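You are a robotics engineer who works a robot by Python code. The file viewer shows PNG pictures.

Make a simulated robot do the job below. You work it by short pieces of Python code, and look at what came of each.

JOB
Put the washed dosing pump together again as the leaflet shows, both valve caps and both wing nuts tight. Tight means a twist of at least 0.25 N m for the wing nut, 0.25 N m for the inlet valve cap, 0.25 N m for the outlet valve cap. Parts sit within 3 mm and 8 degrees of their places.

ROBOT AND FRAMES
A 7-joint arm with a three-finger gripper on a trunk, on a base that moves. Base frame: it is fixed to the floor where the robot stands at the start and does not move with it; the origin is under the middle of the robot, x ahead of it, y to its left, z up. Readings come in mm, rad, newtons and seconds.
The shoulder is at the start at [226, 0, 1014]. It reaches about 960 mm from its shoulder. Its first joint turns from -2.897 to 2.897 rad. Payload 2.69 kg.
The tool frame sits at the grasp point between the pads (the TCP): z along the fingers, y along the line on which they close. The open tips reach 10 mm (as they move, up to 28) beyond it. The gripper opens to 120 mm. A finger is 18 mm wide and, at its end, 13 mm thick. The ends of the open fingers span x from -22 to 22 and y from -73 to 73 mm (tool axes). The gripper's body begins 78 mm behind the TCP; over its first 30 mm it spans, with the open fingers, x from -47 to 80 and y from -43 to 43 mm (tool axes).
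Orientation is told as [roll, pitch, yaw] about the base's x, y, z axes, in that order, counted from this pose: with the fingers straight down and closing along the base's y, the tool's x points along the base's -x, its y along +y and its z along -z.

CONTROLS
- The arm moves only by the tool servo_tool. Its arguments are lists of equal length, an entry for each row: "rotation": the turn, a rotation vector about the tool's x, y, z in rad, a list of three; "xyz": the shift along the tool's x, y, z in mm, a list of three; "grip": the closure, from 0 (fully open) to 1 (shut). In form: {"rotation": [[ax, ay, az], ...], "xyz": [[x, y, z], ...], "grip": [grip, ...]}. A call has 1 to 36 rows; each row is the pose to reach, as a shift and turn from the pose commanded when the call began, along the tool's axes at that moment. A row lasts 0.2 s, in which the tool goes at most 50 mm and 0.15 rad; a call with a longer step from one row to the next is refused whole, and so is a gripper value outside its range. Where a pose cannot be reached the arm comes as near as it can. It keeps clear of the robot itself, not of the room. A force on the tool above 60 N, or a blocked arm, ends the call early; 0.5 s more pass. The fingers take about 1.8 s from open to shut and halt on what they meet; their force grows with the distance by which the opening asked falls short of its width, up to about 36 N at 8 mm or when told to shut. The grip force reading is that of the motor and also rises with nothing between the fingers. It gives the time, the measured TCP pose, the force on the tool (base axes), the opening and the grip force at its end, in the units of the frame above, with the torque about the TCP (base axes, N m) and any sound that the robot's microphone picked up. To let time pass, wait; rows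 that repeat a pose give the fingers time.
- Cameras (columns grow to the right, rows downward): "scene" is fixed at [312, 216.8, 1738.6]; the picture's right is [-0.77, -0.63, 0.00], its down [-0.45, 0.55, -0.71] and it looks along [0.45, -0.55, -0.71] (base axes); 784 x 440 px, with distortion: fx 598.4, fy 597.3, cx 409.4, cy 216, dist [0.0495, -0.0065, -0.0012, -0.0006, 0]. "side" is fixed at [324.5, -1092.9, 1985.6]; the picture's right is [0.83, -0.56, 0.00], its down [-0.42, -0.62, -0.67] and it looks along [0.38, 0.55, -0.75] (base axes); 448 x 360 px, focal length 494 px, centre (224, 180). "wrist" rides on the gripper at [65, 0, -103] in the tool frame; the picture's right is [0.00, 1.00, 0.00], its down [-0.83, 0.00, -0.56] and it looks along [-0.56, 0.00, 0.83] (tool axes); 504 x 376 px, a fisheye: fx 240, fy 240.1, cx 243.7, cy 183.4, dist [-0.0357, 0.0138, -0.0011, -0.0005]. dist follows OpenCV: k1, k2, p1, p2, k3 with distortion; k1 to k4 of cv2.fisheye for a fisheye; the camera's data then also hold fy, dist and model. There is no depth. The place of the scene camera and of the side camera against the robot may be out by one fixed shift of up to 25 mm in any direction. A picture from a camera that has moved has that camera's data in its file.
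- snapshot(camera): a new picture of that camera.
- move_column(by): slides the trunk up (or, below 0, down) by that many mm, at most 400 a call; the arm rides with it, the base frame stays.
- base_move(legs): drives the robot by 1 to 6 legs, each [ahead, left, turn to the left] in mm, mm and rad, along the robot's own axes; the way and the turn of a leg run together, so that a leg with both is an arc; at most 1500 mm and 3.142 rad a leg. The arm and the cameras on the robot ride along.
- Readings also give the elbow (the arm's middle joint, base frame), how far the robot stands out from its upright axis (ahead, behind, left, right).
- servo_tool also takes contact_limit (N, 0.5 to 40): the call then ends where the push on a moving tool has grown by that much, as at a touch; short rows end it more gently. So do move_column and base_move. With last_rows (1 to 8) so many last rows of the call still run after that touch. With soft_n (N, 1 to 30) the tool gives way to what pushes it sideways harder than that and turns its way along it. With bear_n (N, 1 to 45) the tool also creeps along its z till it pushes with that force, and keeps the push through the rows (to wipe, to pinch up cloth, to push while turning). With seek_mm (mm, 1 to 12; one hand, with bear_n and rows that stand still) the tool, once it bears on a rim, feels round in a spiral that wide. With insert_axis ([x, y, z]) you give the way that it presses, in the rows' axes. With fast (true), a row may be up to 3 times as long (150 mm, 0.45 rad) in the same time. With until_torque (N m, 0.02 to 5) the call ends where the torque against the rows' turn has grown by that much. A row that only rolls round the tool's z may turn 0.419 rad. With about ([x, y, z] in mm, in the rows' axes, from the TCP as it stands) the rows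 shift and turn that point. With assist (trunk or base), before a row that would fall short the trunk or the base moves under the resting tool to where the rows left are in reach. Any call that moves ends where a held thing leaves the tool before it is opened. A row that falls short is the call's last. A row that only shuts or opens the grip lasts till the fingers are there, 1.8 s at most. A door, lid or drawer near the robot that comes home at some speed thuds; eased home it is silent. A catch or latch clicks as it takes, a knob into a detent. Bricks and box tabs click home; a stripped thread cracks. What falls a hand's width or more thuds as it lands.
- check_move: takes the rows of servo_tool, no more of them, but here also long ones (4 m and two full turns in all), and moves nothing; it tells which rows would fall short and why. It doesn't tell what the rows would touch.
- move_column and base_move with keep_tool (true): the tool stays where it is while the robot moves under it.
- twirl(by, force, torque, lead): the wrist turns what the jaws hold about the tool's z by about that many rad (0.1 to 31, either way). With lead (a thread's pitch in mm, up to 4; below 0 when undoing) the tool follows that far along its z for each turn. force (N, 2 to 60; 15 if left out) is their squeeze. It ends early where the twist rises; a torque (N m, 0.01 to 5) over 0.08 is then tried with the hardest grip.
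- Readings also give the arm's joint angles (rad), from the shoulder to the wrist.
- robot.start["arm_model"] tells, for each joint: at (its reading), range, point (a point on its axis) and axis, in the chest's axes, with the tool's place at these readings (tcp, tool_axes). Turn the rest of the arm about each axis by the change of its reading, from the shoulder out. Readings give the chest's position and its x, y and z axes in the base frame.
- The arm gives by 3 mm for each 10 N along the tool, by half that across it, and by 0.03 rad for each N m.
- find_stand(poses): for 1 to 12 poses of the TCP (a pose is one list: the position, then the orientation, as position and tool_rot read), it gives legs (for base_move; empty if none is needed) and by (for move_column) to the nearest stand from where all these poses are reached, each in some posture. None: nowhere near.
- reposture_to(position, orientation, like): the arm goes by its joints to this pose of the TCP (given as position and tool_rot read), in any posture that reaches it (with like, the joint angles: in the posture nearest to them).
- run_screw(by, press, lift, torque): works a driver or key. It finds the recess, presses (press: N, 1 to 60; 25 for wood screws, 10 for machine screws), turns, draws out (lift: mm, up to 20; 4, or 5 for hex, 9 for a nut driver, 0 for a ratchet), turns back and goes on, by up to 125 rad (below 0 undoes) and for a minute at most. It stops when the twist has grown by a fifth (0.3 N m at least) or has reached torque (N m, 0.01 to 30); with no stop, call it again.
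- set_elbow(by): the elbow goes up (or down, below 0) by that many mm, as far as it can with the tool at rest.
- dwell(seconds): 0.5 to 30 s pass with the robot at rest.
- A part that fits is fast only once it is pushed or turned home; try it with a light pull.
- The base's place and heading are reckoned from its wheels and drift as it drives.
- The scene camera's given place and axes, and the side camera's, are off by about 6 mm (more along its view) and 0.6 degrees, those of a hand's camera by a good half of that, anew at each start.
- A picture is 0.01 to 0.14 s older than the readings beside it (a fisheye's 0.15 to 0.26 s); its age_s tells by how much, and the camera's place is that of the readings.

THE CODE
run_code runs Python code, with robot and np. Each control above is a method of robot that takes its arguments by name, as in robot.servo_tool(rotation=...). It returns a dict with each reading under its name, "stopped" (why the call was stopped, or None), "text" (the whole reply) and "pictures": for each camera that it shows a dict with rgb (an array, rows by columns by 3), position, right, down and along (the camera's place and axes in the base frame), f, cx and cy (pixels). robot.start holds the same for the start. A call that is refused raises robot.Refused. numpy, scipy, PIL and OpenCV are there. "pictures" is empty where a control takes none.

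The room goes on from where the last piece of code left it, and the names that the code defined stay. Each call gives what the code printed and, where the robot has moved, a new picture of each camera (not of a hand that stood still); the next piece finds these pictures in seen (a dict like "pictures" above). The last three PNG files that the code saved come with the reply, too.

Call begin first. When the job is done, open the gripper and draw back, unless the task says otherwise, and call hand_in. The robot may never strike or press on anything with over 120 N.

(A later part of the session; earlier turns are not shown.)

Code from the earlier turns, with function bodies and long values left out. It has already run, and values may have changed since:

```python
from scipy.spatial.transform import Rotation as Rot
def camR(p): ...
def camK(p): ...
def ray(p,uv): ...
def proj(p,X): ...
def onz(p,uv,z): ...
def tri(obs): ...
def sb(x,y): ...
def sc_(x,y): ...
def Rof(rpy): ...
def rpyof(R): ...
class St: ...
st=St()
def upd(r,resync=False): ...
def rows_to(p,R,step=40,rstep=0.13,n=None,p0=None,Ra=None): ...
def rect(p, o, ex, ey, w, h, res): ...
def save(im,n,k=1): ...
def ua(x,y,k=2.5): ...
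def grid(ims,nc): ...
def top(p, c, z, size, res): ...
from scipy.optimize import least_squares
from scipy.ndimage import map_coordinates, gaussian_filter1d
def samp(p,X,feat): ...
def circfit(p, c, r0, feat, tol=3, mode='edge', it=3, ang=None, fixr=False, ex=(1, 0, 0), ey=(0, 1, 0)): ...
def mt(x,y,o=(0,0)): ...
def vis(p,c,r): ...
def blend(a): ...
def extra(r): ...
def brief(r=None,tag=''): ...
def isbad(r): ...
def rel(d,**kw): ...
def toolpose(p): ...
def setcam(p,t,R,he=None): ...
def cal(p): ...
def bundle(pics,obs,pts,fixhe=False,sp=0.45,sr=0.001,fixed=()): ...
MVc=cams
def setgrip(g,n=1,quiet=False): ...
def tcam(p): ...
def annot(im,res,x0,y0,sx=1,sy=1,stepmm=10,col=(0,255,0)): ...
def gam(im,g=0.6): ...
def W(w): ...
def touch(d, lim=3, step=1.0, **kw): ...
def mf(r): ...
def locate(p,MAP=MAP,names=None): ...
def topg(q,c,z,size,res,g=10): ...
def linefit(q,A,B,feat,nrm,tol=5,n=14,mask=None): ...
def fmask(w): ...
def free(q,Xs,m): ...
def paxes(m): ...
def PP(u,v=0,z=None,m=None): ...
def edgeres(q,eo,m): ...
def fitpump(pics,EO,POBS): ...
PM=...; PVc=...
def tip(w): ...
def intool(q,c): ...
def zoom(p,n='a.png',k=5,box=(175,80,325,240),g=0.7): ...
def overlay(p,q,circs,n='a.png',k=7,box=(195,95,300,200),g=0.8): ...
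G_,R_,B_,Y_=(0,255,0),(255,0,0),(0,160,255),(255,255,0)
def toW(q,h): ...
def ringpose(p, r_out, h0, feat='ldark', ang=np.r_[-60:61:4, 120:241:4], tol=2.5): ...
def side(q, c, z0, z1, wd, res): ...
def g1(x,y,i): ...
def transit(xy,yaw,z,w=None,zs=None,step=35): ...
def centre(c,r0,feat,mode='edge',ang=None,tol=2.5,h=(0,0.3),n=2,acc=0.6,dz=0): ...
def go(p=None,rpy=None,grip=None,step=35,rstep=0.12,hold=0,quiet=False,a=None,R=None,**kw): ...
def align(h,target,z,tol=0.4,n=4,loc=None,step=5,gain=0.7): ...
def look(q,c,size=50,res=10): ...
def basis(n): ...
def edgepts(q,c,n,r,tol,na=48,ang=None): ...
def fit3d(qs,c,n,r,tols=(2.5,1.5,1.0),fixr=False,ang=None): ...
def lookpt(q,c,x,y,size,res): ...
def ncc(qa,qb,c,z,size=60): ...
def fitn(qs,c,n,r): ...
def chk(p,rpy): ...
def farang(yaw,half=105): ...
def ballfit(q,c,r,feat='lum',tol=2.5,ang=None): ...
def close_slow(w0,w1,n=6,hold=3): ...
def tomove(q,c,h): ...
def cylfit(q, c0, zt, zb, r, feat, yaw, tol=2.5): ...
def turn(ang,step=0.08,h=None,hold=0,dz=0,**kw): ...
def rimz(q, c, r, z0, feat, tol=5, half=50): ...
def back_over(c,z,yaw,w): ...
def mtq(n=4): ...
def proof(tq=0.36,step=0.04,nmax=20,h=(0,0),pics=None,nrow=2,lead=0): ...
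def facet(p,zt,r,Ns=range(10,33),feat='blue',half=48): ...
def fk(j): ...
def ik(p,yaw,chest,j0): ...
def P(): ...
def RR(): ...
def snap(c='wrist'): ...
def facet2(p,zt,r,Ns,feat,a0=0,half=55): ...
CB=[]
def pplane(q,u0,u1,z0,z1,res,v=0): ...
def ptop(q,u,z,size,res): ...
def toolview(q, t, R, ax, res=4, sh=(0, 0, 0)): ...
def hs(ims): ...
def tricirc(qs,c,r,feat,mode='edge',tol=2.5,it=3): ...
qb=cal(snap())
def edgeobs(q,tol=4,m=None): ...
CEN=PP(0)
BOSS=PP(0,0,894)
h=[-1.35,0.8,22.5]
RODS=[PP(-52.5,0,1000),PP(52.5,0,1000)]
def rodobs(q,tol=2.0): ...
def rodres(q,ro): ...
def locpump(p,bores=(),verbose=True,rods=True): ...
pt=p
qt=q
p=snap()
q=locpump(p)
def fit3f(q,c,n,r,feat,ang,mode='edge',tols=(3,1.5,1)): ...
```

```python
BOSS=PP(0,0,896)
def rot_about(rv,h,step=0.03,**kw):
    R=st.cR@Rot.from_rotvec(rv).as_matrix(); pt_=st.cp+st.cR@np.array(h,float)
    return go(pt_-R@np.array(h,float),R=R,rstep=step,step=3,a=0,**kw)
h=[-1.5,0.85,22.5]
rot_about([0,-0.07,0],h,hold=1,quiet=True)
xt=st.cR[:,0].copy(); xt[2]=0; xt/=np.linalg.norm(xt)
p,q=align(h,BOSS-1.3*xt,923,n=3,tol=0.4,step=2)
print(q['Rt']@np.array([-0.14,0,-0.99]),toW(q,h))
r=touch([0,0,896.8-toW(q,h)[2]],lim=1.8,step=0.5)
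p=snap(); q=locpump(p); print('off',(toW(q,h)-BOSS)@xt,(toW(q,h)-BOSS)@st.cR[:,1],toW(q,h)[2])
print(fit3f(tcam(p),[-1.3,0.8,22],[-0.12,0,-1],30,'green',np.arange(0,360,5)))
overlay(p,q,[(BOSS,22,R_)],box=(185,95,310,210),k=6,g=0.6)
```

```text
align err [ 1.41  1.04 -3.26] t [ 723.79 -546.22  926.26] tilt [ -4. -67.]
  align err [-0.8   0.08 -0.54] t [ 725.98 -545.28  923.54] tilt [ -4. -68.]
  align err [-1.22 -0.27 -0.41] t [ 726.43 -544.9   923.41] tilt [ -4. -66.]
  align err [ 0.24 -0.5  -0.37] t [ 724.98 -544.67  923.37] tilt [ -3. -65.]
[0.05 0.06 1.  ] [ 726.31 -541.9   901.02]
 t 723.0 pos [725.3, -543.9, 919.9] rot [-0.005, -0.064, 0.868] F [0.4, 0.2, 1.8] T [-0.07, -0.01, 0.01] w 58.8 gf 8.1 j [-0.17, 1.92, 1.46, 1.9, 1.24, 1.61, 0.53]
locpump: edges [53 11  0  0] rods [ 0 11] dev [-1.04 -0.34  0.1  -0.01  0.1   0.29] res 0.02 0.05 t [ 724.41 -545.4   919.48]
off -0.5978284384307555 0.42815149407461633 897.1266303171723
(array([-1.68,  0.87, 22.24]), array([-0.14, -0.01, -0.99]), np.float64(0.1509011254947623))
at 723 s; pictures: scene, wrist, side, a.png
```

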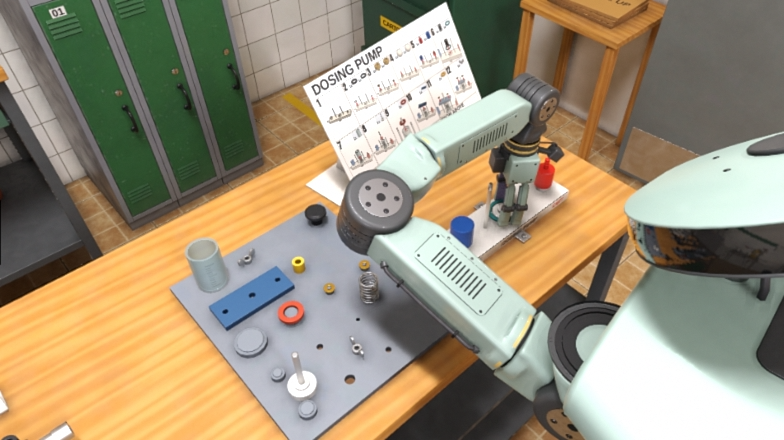

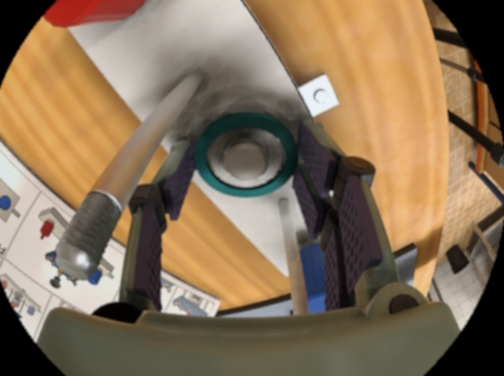

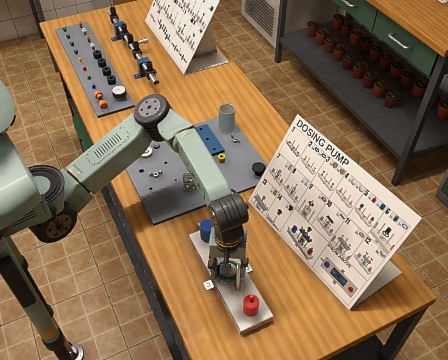

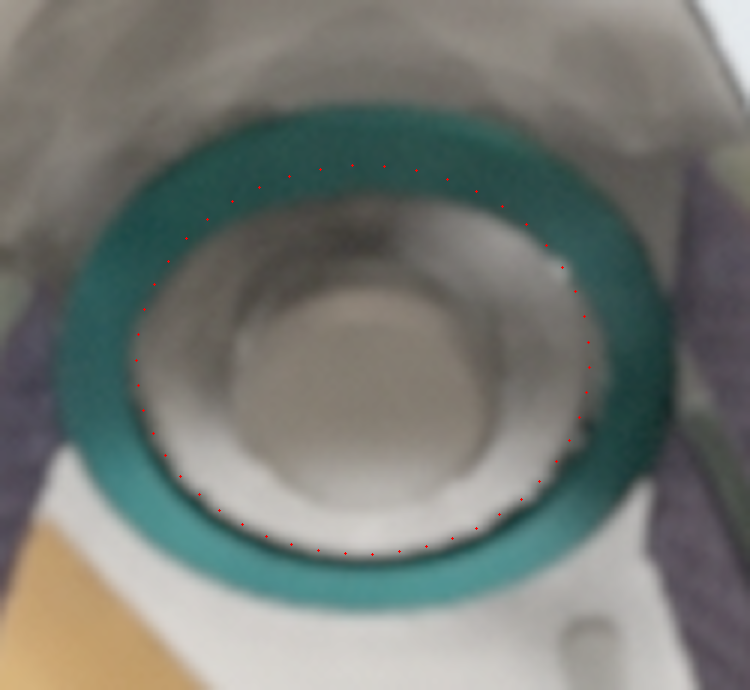

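```python
yt=st.cR[:,1].copy()
def probe(d,h,tgt,hold=3,tag=''):
    r=rel(d,hold=hold,quiet=True,a=0); F=mf(r); p=snap(); q=locpump(p,verbose=False); e=toW(q,h)-tgt
    print(tag,'F tool xy %.1f %.1f z %.1f'%(F@xt,F@yt,F[2]),'off x %.2f y %.2f z %.2f'%(e@xt,e@yt,e[2]),'T',r['wrist_torque']); return F,e,p,q
F,e,p,q=probe([0,0,0],h,BOSS)
F,e,p,q=probe(-0.6*yt,h,BOSS)
for i in range(5):
    F,e,p,q=probe(0.4*xt+[0,0,-0.3],h,BOSS)
    if F@xt<-1.0 or e@xt>0.9: break
print(fit3f(tcam(p),[-1.3,0.8,22],[-0.12,0,-1],30,'green',np.arange(0,360,5)))
overlay(p,q,[(BOSS,22,R_)],box=(185,95,310,210),k=6,g=0.6)
```

```text
F tool xy 0.7 -0.3 z 1.6 off x -0.50 y 0.35 z 0.52 T [-0.04, -0.02, 0.02]
 F tool xy 0.3 -0.5 z 0.8 off x -0.46 y 0.34 z 0.52 T [-0.02, -0.02, -0.03]
 F tool xy 0.2 -0.5 z 1.4 off x -0.43 y 0.22 z -0.21 T [-0.05, 0.01, 0.0]
 F tool xy 0.5 -0.8 z 0.8 off x -0.37 y 0.19 z -0.30 T [-0.02, -0.03, -0.03]
 F tool xy 0.2 0.4 z -0.1 off x 0.53 y 0.50 z -0.36 T [0.01, 0.0, 0.01]
 F tool xy -0.2 -0.1 z 0.0 off x 0.51 y 0.48 z -1.21 T [-0.02, -0.02, 0.02]
 F tool xy 0.1 -0.1 z -0.2 off x 0.56 y 0.42 z -1.27 T [0.0, -0.02, -0.02]
(array([-1.74,  0.84, 22.29]), array([-0.19, -0.  , -0.98]), np.float64(0.1474116669681962))
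at 729 s; pictures: scene, wrist, side, a.png
```

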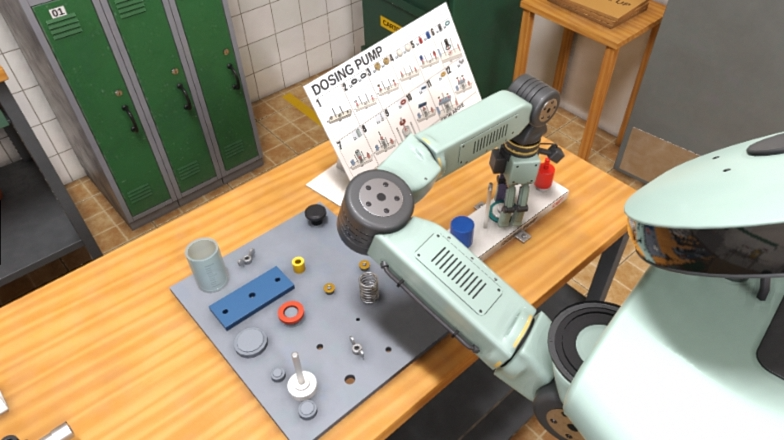

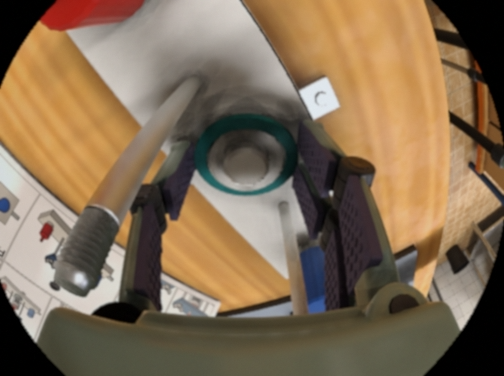

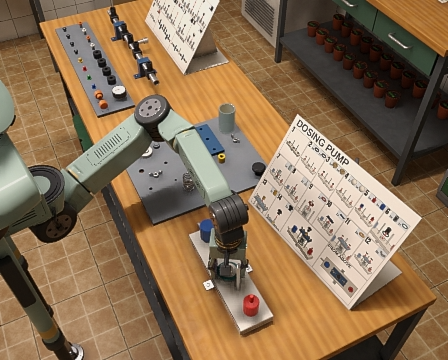

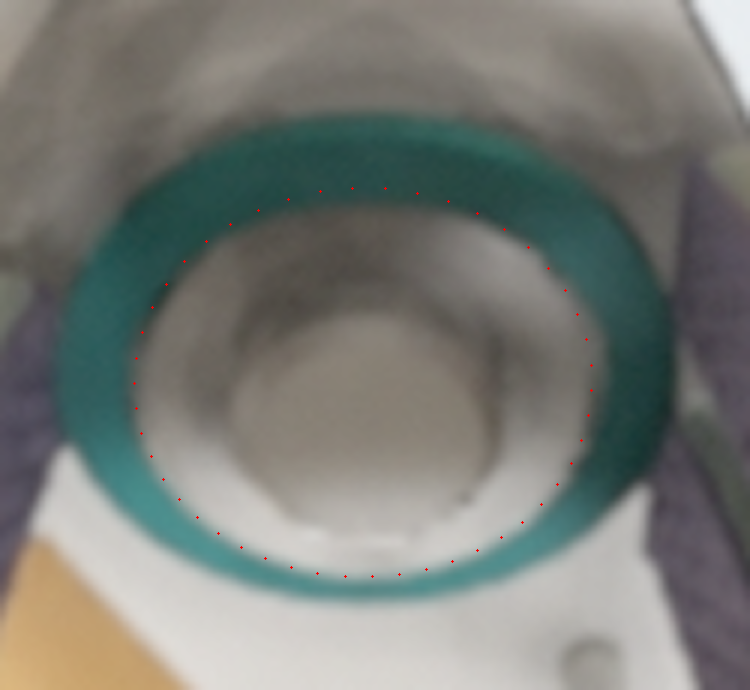

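```python
def gt(p): 
    o=fit3f(tcam(p),[-1.6,0.8,22.2],[-0.17,0,-1],30,'green',np.arange(0,360,5)); return o[0],o[1][0].round(3)
rot_about([0,-0.04,0],h,hold=1,quiet=True)
F,e,p,q=probe([0,0,0],h,BOSS); print(gt(p))
for i in range(7):
    F,e,p,q=probe(np.array([0,0,-0.9])-(0.3*yt if e@yt>0.35 else 0),h,BOSS); g=gt(p); print('   ',g)
    if F[2]>2.5 or g[1]<-0.25: break
overlay(p,q,[(BOSS,22,R_)],box=(185,95,310,210),k=6,g=0.6)
```

```text
F tool xy -0.1 -0.2 z -0.2 off x 0.89 y 0.56 z -1.46 T [0.01, -0.01, 0.06]
(array([-1.66,  0.58, 21.97]), np.float64(-0.195))
 F tool xy 0.1 0.0 z -0.1 off x 0.89 y 0.53 z -1.46 T [-0.03, 0.02, 0.03]
    (array([-1.62,  0.8 , 22.01]), np.float64(-0.194))
 F tool xy -0.1 -0.0 z -0.2 off x 0.90 y 0.60 z -2.78 T [-0.01, -0.03, 0.03]
    (array([-1.73,  0.86, 21.96]), np.float64(-0.189))
 F tool xy 0.0 0.4 z 0.1 off x 1.17 y -0.40 z -3.88 T [0.01, 0.02, 0.01]
    (array([-2.18,  0.75, 22.89]), np.float64(-0.164))
 F tool xy -0.1 0.2 z 0.8 off x 1.27 y -0.25 z -4.71 T [0.03, 0.07, 0.02]
    (array([-2.08,  0.77, 22.57]), np.float64(-0.16))
 F tool xy -0.5 -0.0 z 2.5 off x 1.24 y -0.25 z -4.72 T [0.02, 0.05, 0.03]
    (array([-2.13,  0.79, 22.55]), np.float64(-0.159))
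 F tool xy -1.1 1.8 z 4.5 off x 1.26 y -0.37 z -4.97 T [0.11, 0.2, -0.01]
    (array([-2.31,  0.81, 22.77]), np.float64(-0.147))
at 736 s; pictures: scene, wrist, side, a.png
```

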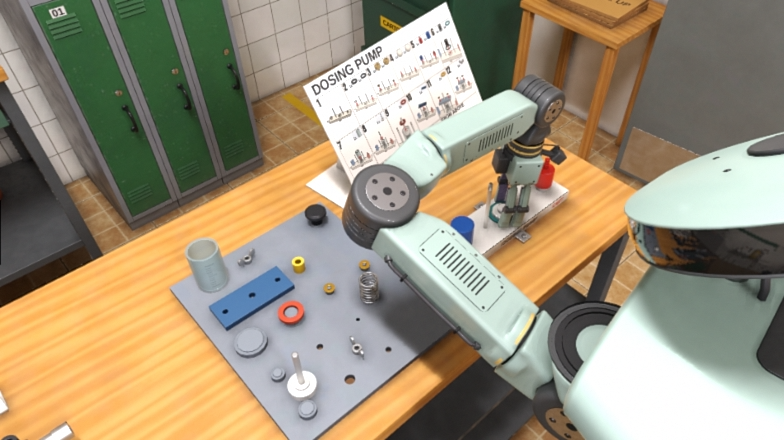

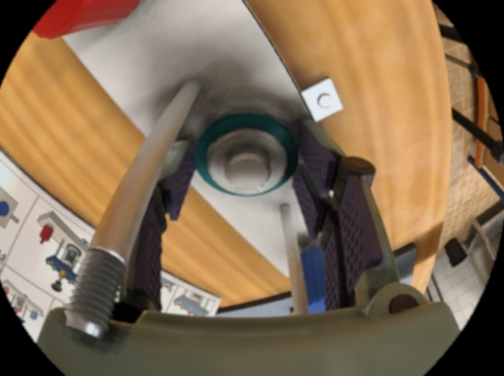

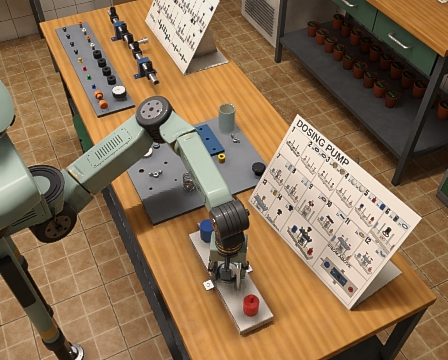

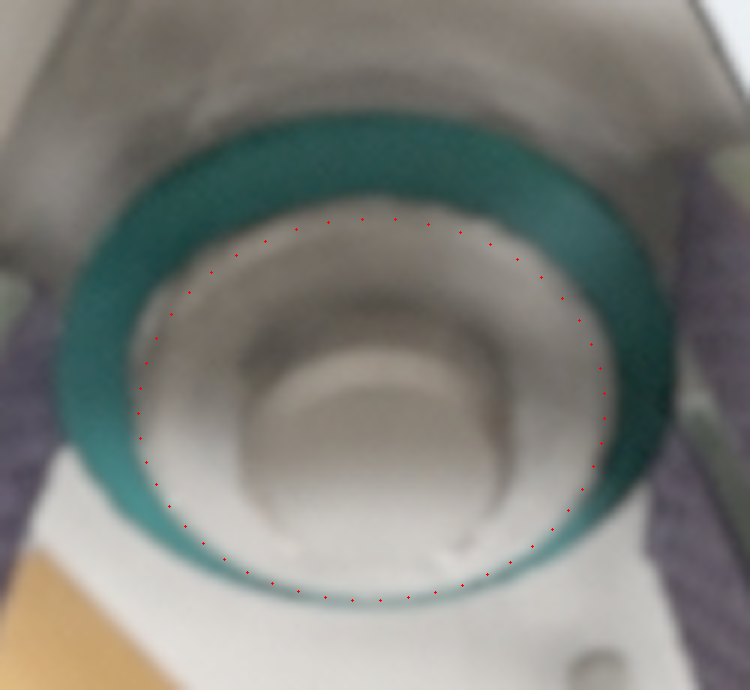

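```python
rel([0,0,1.2],hold=1,quiet=True)
setgrip(W(68),3,True)
rel([0,0,12],step=3,quiet=True)
go([CEN[0],CEN[1],935],[0,0,0.87],step=3,rstep=0.03,hold=2)
p=snap(); q=locpump(p)
go([CEN[0],CEN[1],1030],step=15,quiet=True)
go(PP(0,62,1035),[0,0,-0.146],grip=W(100),hold=2,quiet=True); q2=locpump(snap())
go(PP(0,-70,1025),[0,-0.2,-0.146],step=20,hold=2,quiet=True); q3=locpump(snap())
print(circfit(q2,PP(0,0,887),30,'green')[0]-CEN)
save(hs([overlay(p,q,[(PP(0,0,887),30,R_)],None,box=(185,85,310,200),k=5,g=0.7),ptop(q2,0,887,80,7),pplane(q3,-40,40,835,925,6.4)]),'a.png')
print(fit3d([q2,q3],PP(0,0,886),[0,0,1],30,ang=None))
```

```text
t 740.4 pos [725.6, -542.4, 932.7] rot [-0.001, 0.002, 0.867] F [0.6, 0.2, -0.3] T [0.0, 0.03, -0.02] w 68.3 gf 0.0 j [-0.21, 1.91, 1.42, 1.88, 1.2, 1.61, 0.57] mean force: [-0.4, -0.29, -0.05]
locpump: edges [52 12  0  1] rods [10 16] dev [ 0.18 -0.49 -0.11 -0.2   1.7  -0.21] res 0.11 0.07 t [ 726.51 -544.49  933.69]
locpump: edges [63 42  8  5] rods [19 21] dev [-0.15  0.64  0.55  1.5   5.53  3.21] res 0.09 0.1 t [ 787.6  -553.33 1034.33]
locpump: edges [33  0  9  5] rods [18 16] dev [ 0.04  0.2  -0.36  0.8  -0.89  0.55] res 0.15 0.08 t [ 657.42 -533.85 1022.5 ]
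[-0.38 -0.38  3.09]
(array([ 725.11, -543.76,  887.53]), array([-0.08,  0.01,  1.  ]), np.float64(29.941193487807077), np.float64(0.086392142730638))
at 747 s; pictures: scene, wrist, side, a.png
```

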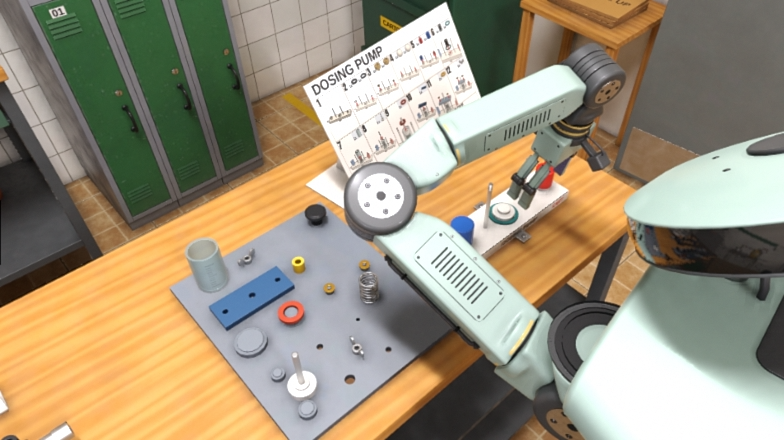

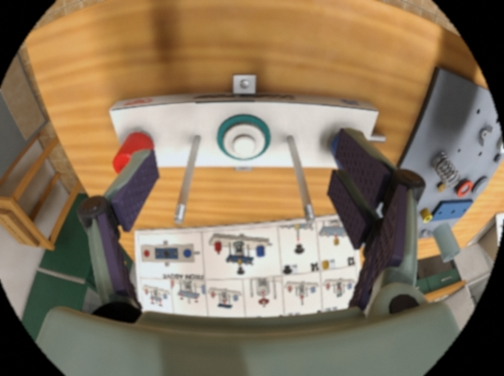

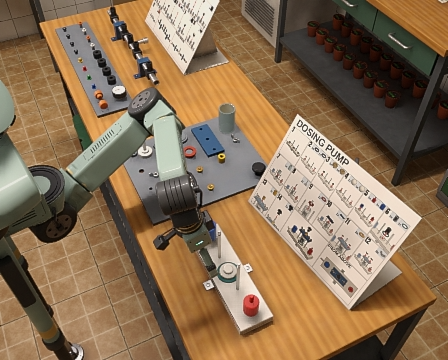

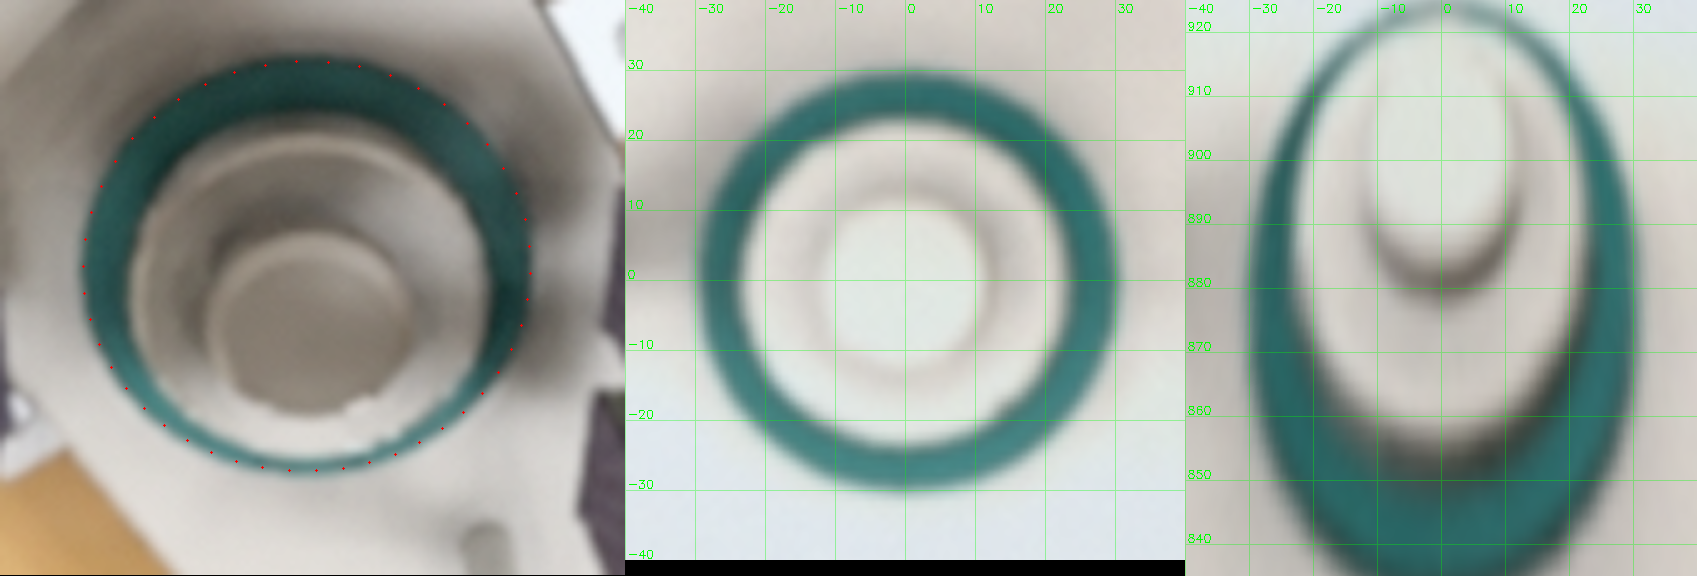

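```python
go(PP(0,-60,1050),[0,0,-0.146],quiet=True)
c=np.array([800.1,-231.1,920.])
go([c[0]+60,c[1]+10,1000+40],[0,0,0.3],grip=W(46),quiet=True)
go([c[0]+61,c[1]+19,975],hold=2,quiet=True); qa=cal(snap())
go([c[0],c[1],962],hold=2,quiet=True); p=snap(); q=cal(p)
save(hs([topg(qa,c,920,50,11),topg(q,c,920,50,11),gam(side(qb,c,860,930,50,8),0.8)]),'a.png')
```

```text
at 752 s; pictures: scene, wrist, side, a.png
```

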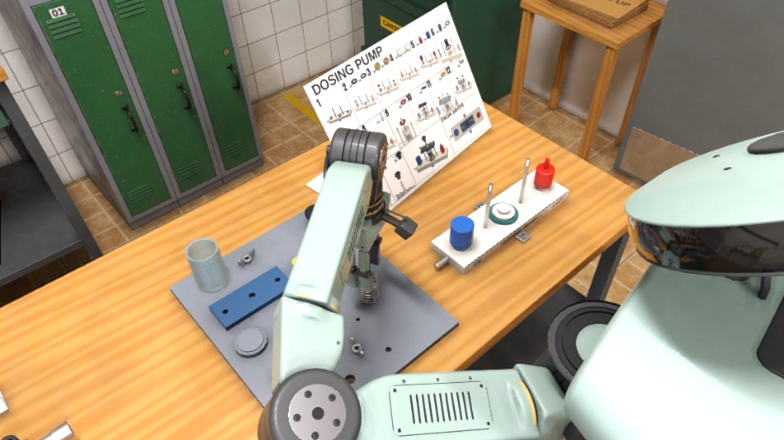

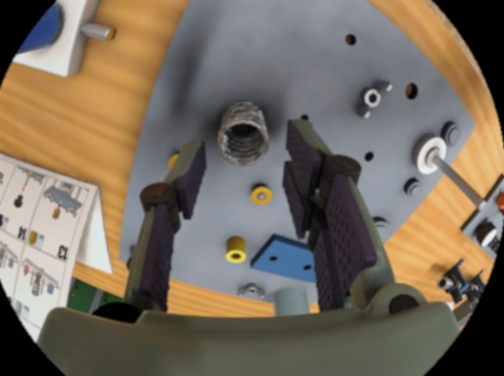

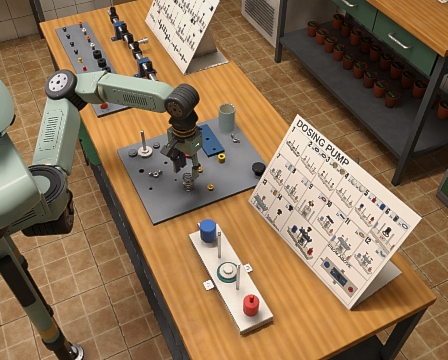

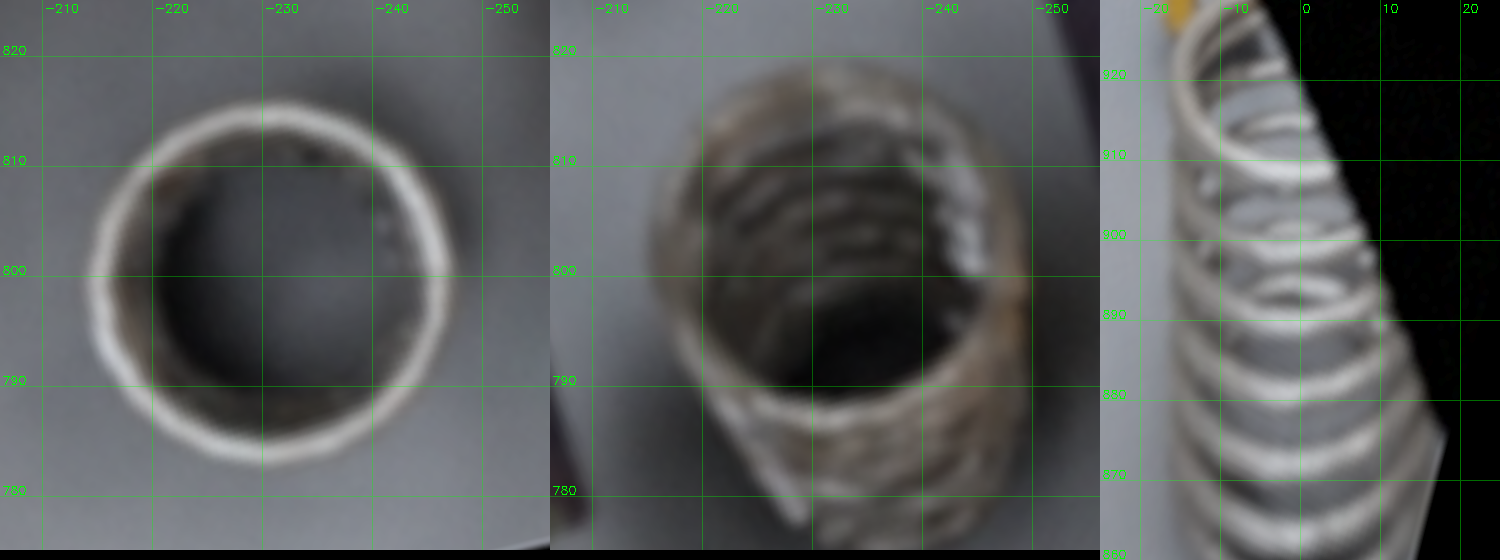

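```python
obs=[]
for qq in (qa,MVc[0],MVc[1],MVc[5],MVc[8],MVc[9],MVc[10]):
    cc,rr,e=circfit(qq,[799.5,-231,925],14.7,'lum',mode='ridge',tol=2.5); print(cc,round(rr,2),round(e,2)); 
    if e<0.35: obs.append((qq,proj(qq,cc)))
ct,e=tri(obs); print(ct,e)
def gradfit(q,c,r,ang,tol=2):
    c=np.array(c,float)
    for t in (tol,1.2):
        Xp=onz(q,edgepts(q,c,[0,0,1],r,t,ang=ang),c[2]); so=least_squares(lambda x:np.hypot(Xp[:,0]-x[0],Xp[:,1]-x[1])-r,c[:2],loss='cauchy',f_scale=0.3); c[:2]=so.x
    return c,np.median(abs(so.fun))
print(gradfit(q,ct,15.8,farang(0.3,95)),q['t'])
overlay(p,q,[(ct,15.8,G_),([*ct[:2],873.5],15.8,B_)],box=(200,85,290,180),k=8,g=0.7)
```

```text
[ 799.19 -230.52  925.  ] 14.95 0.01
[ 798.53 -232.07  925.  ] 15.04 0.11
[ 797.88 -230.07  925.  ] 15.05 0.44
[ 800.29 -232.14  925.  ] 14.91 0.08
[ 801.14 -230.1   925.  ] 15.33 0.25
[ 801.77 -231.37  925.  ] 15.2 0.1
[ 801.5  -232.58  925.  ] 15.12 0.2
[ 799.82 -231.11  921.68] [1.4, 0.2, 1.1, 0.4, 0.4, 0.7]
(array([ 799.76, -231.77,  921.68]), np.float64(0.37046445620558366)) [ 801.25 -231.46  963.09]
at 752 s; pictures: a.png
```

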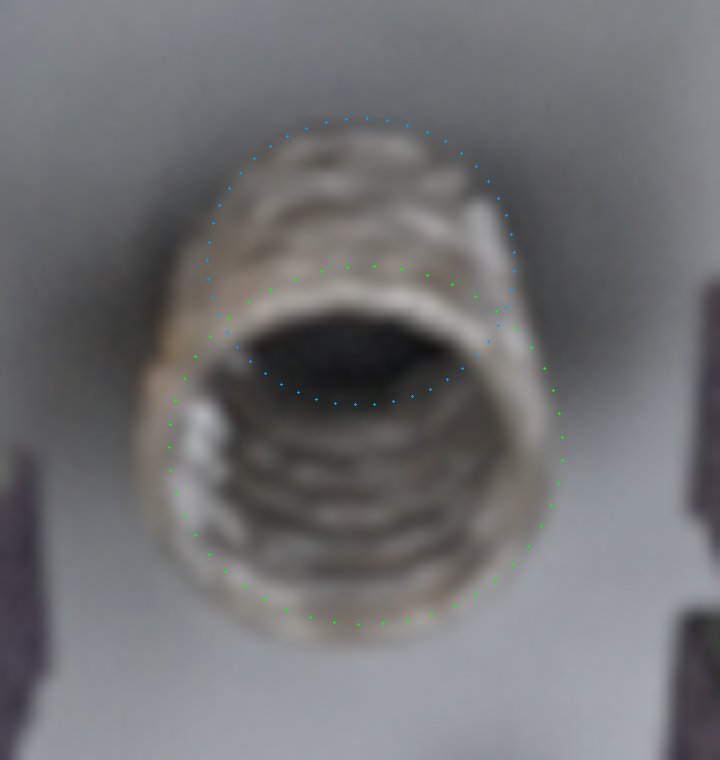

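```python
r=touch([0.6,-0.8,932-q['t'][2]],lim=2.5,step=3); assert not r['stopped']
p0=snap(); q0=cal(p0); print(gradfit(q0,[802,-232.3,921.5],16.5,farang(0.3,80)),q0['t'])
r=setgrip(W(28.5),4)
p1=snap(); q1=cal(p1); zb=q1['t'][2]-872.4; print(q1['t'])
r=rel([0,0,20],step=3,hold=2)
p=snap()
save(hs([overlay(pp,tcam(pp),[([0,0.6,zb-49.5],16.5,G_),([0,0.6,zb-1],16.5,B_)],None,box=(200,95,295,205),k=6,g=0.7) for pp in (p0,p1,p)]),'a.png')
```

```text
t 754.8 pos [797.5, -231.9, 931.1] rot [0.0, -0.005, 0.298] F [-0.1, -0.1, -0.7] T [-0.04, -0.02, -0.01] w 45.9 gf 0.1 j [-1.05, 1.79, 1.29, 2.1, 1.24, 1.7, 1.75]
(array([ 799.41, -231.65,  921.5 ]), np.float64(0.15074517160120493)) [ 799.17 -233.39  930.93]
 t 756.2 pos [797.5, -231.9, 931.0] rot [0.0, -0.005, 0.298] F [0.1, -0.6, 0.5] T [0.03, 0.0, 0.0] w 31.8 gf 10.4 j [-1.05, 1.79, 1.29, 2.1, 1.24, 1.7, 1.75] mean force: [-0.24, 0.02, 0.22]
[ 799.17 -233.4   930.83]
 t 758.1 pos [798.7, -231.4, 951.4] rot [0.0, -0.005, 0.298] F [0.2, 0.3, -0.3] T [-0.04, 0.02, -0.01] w 31.8 gf 10.4 j [-1.05, 1.82, 1.25, 2.07, 1.2, 1.72, 1.76] mean force: [-0.3, -0.21, -0.19]
at 758 s; pictures: scene, wrist, side, a.png
```

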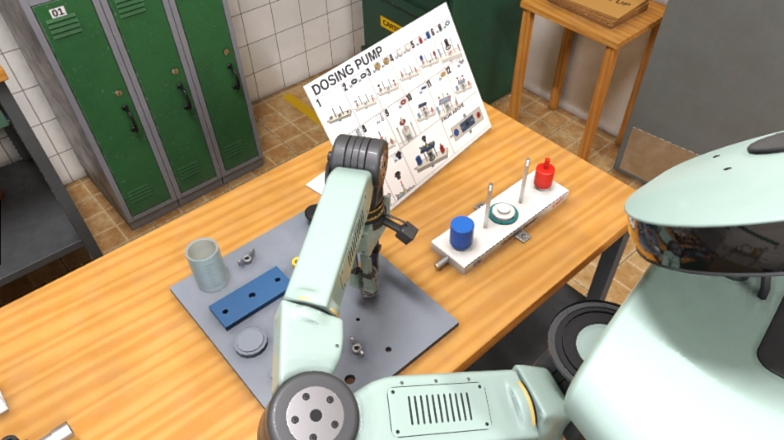

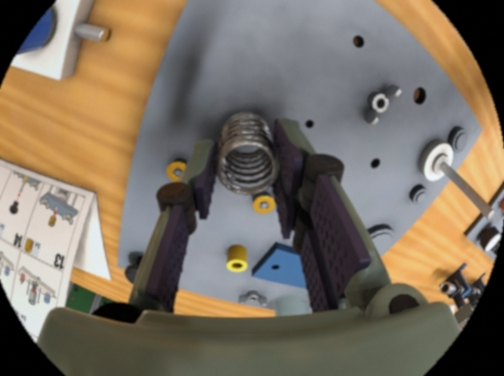

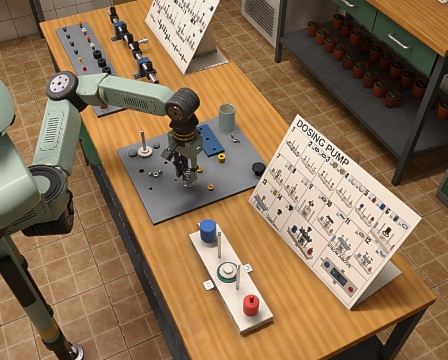

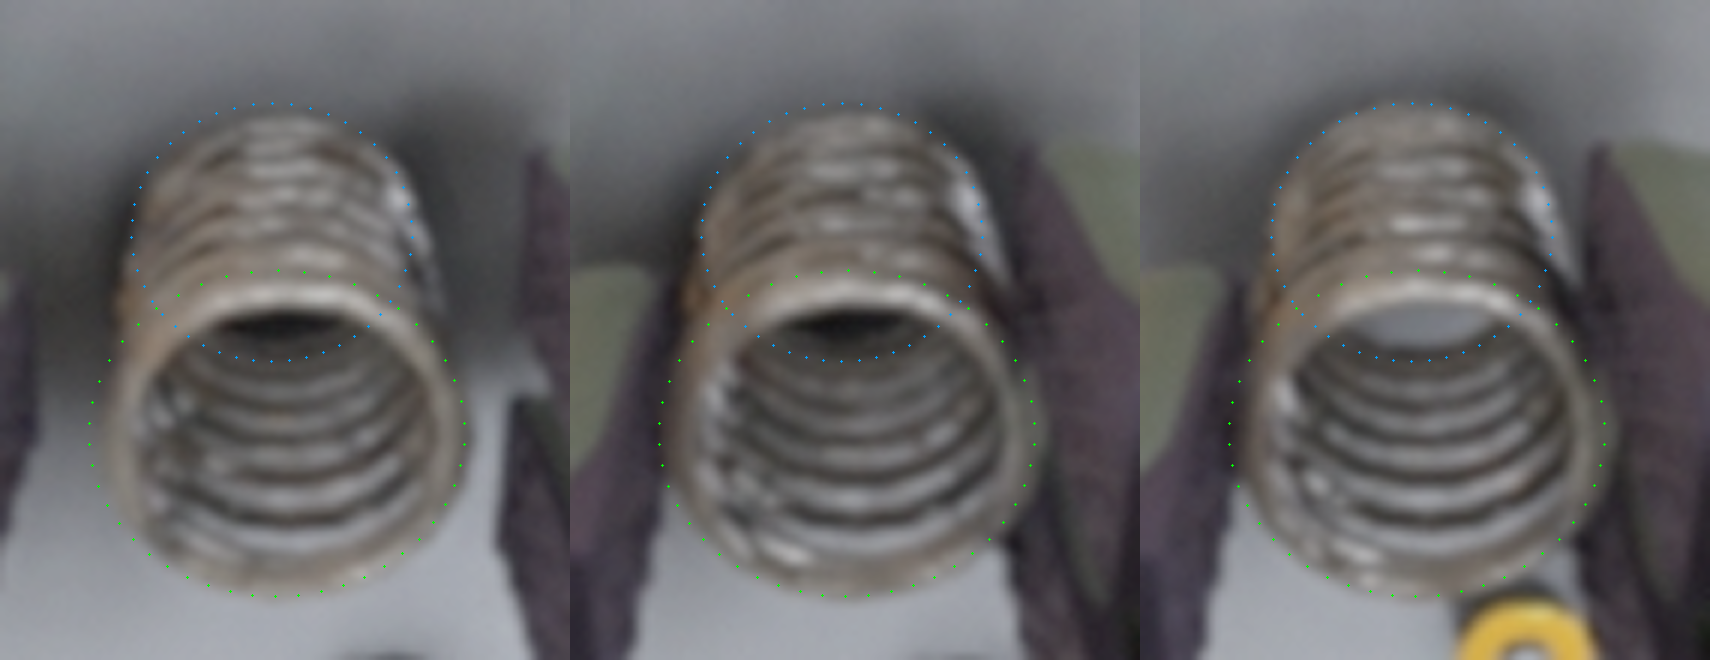

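```python
go([799,-232,1050],step=25,quiet=True)
go([770,-420,1080],[0,0,0.87],step=30,quiet=True)
transit(CEN,0.87,985,zs=1080,step=30)
h=[-0.5,1.1,58.4]
p,q=align(h,BOSS,965,n=4,tol=0.45)
im1=overlay(p,tcam(p),[([-0.5,1.1,zb-49.5],16.4,G_),([-0.5,1.1,zb-1],16.4,B_)],None,box=(195,85,300,205),k=6,g=0.7)
r=touch([0,0,-14],lim=2.5,step=0.6)
p=snap(); q=locpump(p); print(toW(q,h)-BOSS)
save(hs([im1,overlay(p,tcam(p),[([-0.5,1.1,zb-49.5],16.4,G_),([-0.5,1.1,zb-1],16.4,B_)],None,box=(195,85,300,205),k=6,g=0.7)]),'a.png')
```

```text
t 764.2 pos [726.6, -543.9, 984.0] rot [-0.002, 0.0, 0.868] F [0.3, 0.0, 0.2] T [0.01, 0.0, 0.02] w 31.8 gf 10.5 j [-0.2, 1.93, 1.32, 1.82, 1.16, 1.71, 0.58] mean force: [-0.04, -0.15, -0.85]
  align err [ -0.72  -0.52 -19.39] t [ 726.85 -543.93  984.39] tilt [-2. -1.]
  align err [ 0.63 -0.87 -1.29] t [ 725.52 -543.56  966.29] tilt [-2. -0.]
  align err [-0.35 -0.41  0.12] t [ 726.5  -544.02  964.88] tilt [-2. -0.]
  align err [-0.41 -0.31  0.01] t [ 726.56 -544.11  964.99] tilt [-2. -0.]
  align err [0.29 0.36 0.16] t [ 725.86 -544.78  964.84] tilt [-2. -0.]
 t 770.4 pos [724.2, -544.5, 958.3] rot [-0.002, 0.0, 0.87] F [-1.2, 0.4, 1.0] T [0.01, 0.0, 0.01] w 31.8 gf 9.4 j [-0.2, 1.9, 1.35, 1.85, 1.19, 1.67, 0.56] stopped in row 11: the force on the tool changed by as much as was asked; the commanded pose now lies on the row's line, as far along as the tool got
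locpump: edges [47 14  0  0] rods [ 0 20] dev [ 0.14 -0.51  0.6   0.05 -0.09 -0.11] res 0.1 0.05 t [ 725.47 -544.89  959.12]
[-0.63 -0.45  4.72]
at 770 s; pictures: scene, wrist, side, a.png
```

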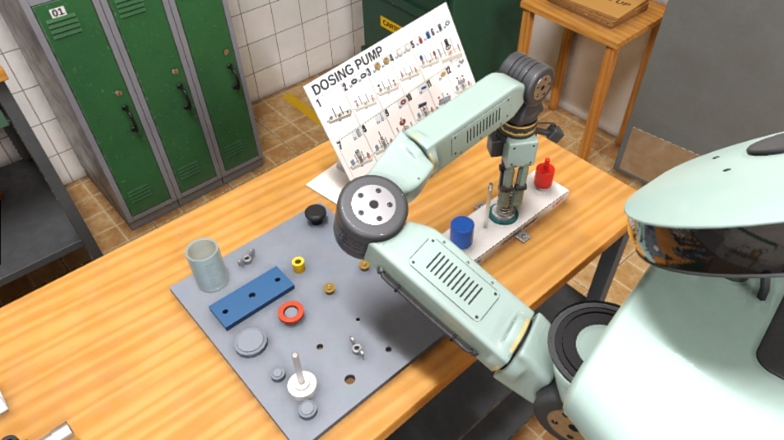

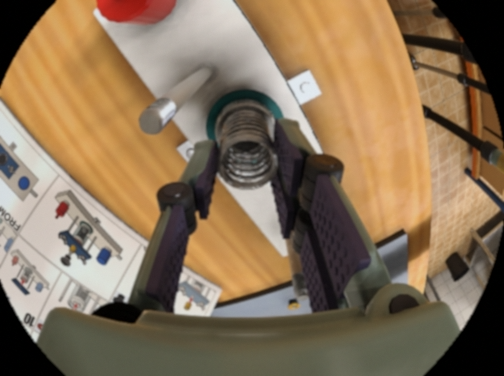

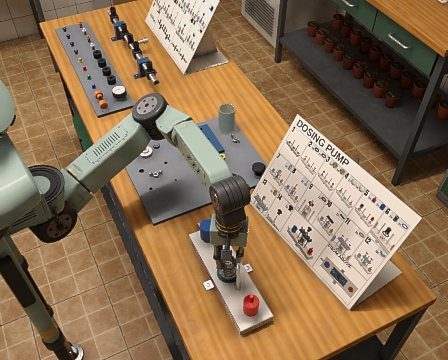

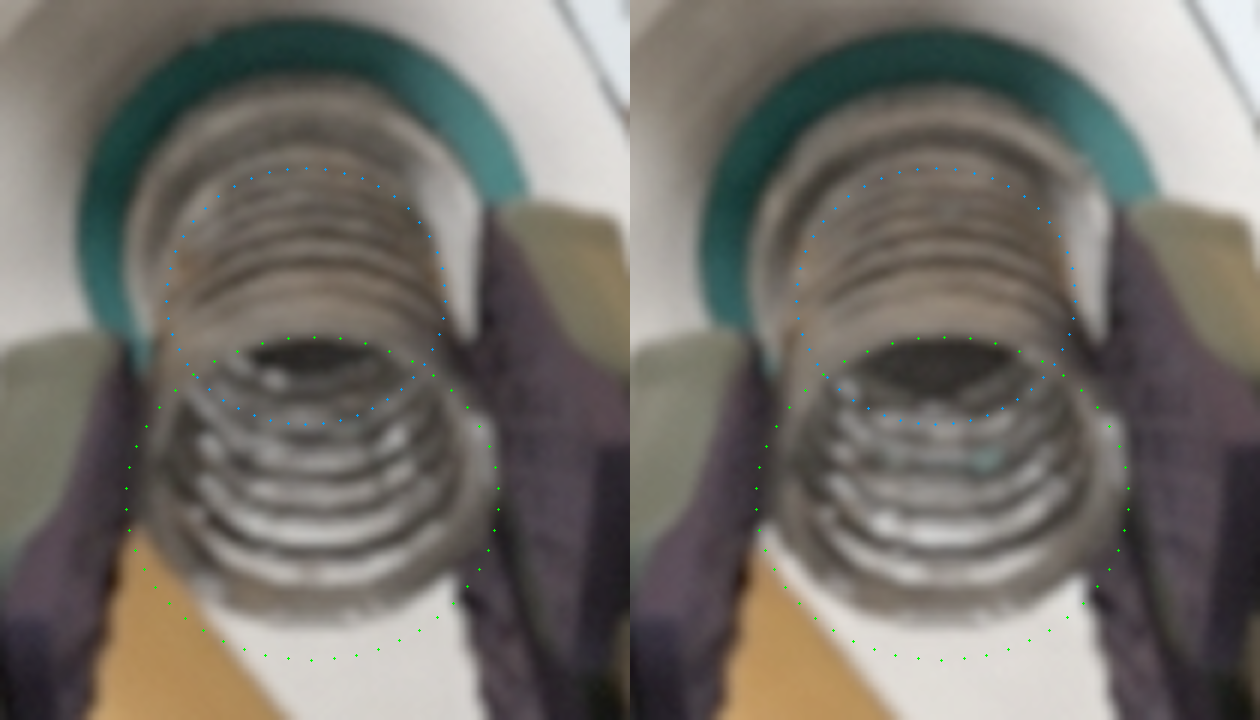

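```python
rel([0,0,0.5],hold=1,quiet=True)
setgrip(W(43),3,True)
rel([0,0,25],step=4,quiet=True)
go([CEN[0],CEN[1],1035],step=15,quiet=True)
go(PP(0,63,1040),[0,0,-0.146],grip=W(100),hold=2,quiet=True); q2=locpump(snap())
go(PP(0,-75,1030),[0,-0.2,-0.146],step=20,quiet=True)
go(PP(0,-85,965),[0,-0.45,-0.146],step=20,rstep=0.08,hold=2,quiet=True); q3=locpump(snap())
print(circfit(q2,PP(0,0,944.5),15.1,'lum',mode='ridge'),CEN)
save(hs([ptop(q2,0,945,70,8),pplane(q3,-40,40,860,970,6)]),'a.png')
```

```text
locpump: edges [63 46  8  4] rods [20 17] dev [-0.19  0.99  0.03  2.5   5.7   0.81] res 0.1 0.06 t [ 788.6  -552.09 1040.42]
locpump: edges [26  0  9  3] rods [ 8 14] dev [-0.93 -0.02 -0.89  1.17  0.06 -2.74] res 0.15 0.06 t [ 640.66 -529.84  965.51]
(array([ 725.14, -543.07,  944.5 ]), np.float64(15.667322076962126), 0.10718379234923159) [ 725.71 -543.39  883.91]
at 780 s; pictures: scene, wrist, side, a.png
```

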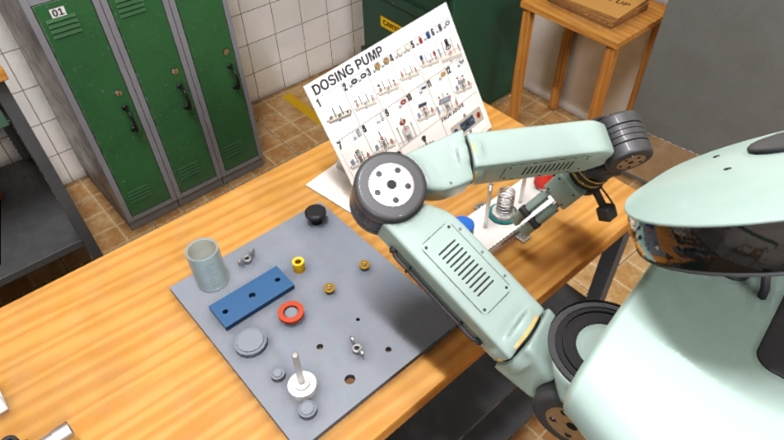

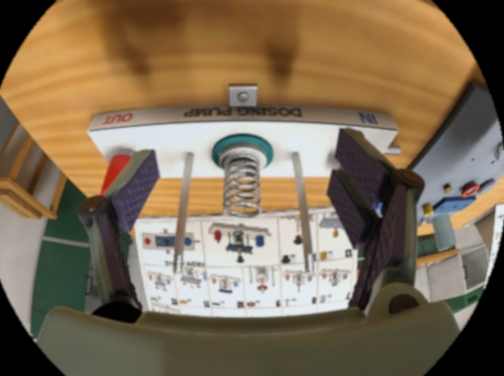

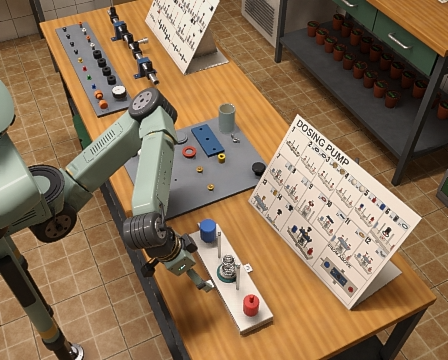

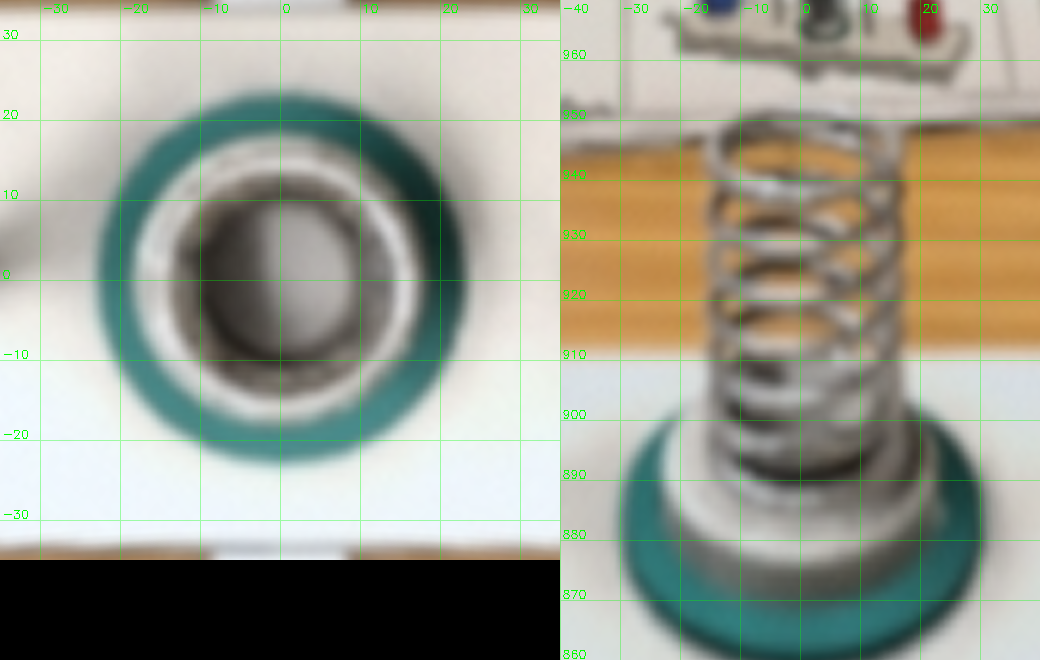

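```python
go(PP(0,-80,1050),[0,-0.1,-0.146],step=20,rstep=0.08,quiet=True)
go([800,-260,1060],[0,0,0.6],grip=W(76),quiet=True)
c=np.array([1028,-86,965.])
go([960,-130,1030],[0,0,0.6],hold=2,quiet=True); qa=cal(snap())
r=go([c[0],c[1],1010],[0,0,0.6],hold=2); p=snap(); q=cal(p)
save(hs([topg(qa,c,965,80,7),topg(q,c,965,80,7),side(qa,c,830,1000,80,3.3)]),'a.png')
```

```text
t 787.0 pos [1024.9, -85.8, 1010.5] rot [0.0, -0.001, 0.602] F [-0.1, 0.2, -0.1] T [-0.01, -0.01, -0.05] w 76.2 gf 0.1 j [-0.7, 1.87, 1.4, 0.94, 1.43, 1.88, 2.26] mean force: [0.75, 0.28, 0.19]
at 787 s; pictures: scene, wrist, side, a.png
```

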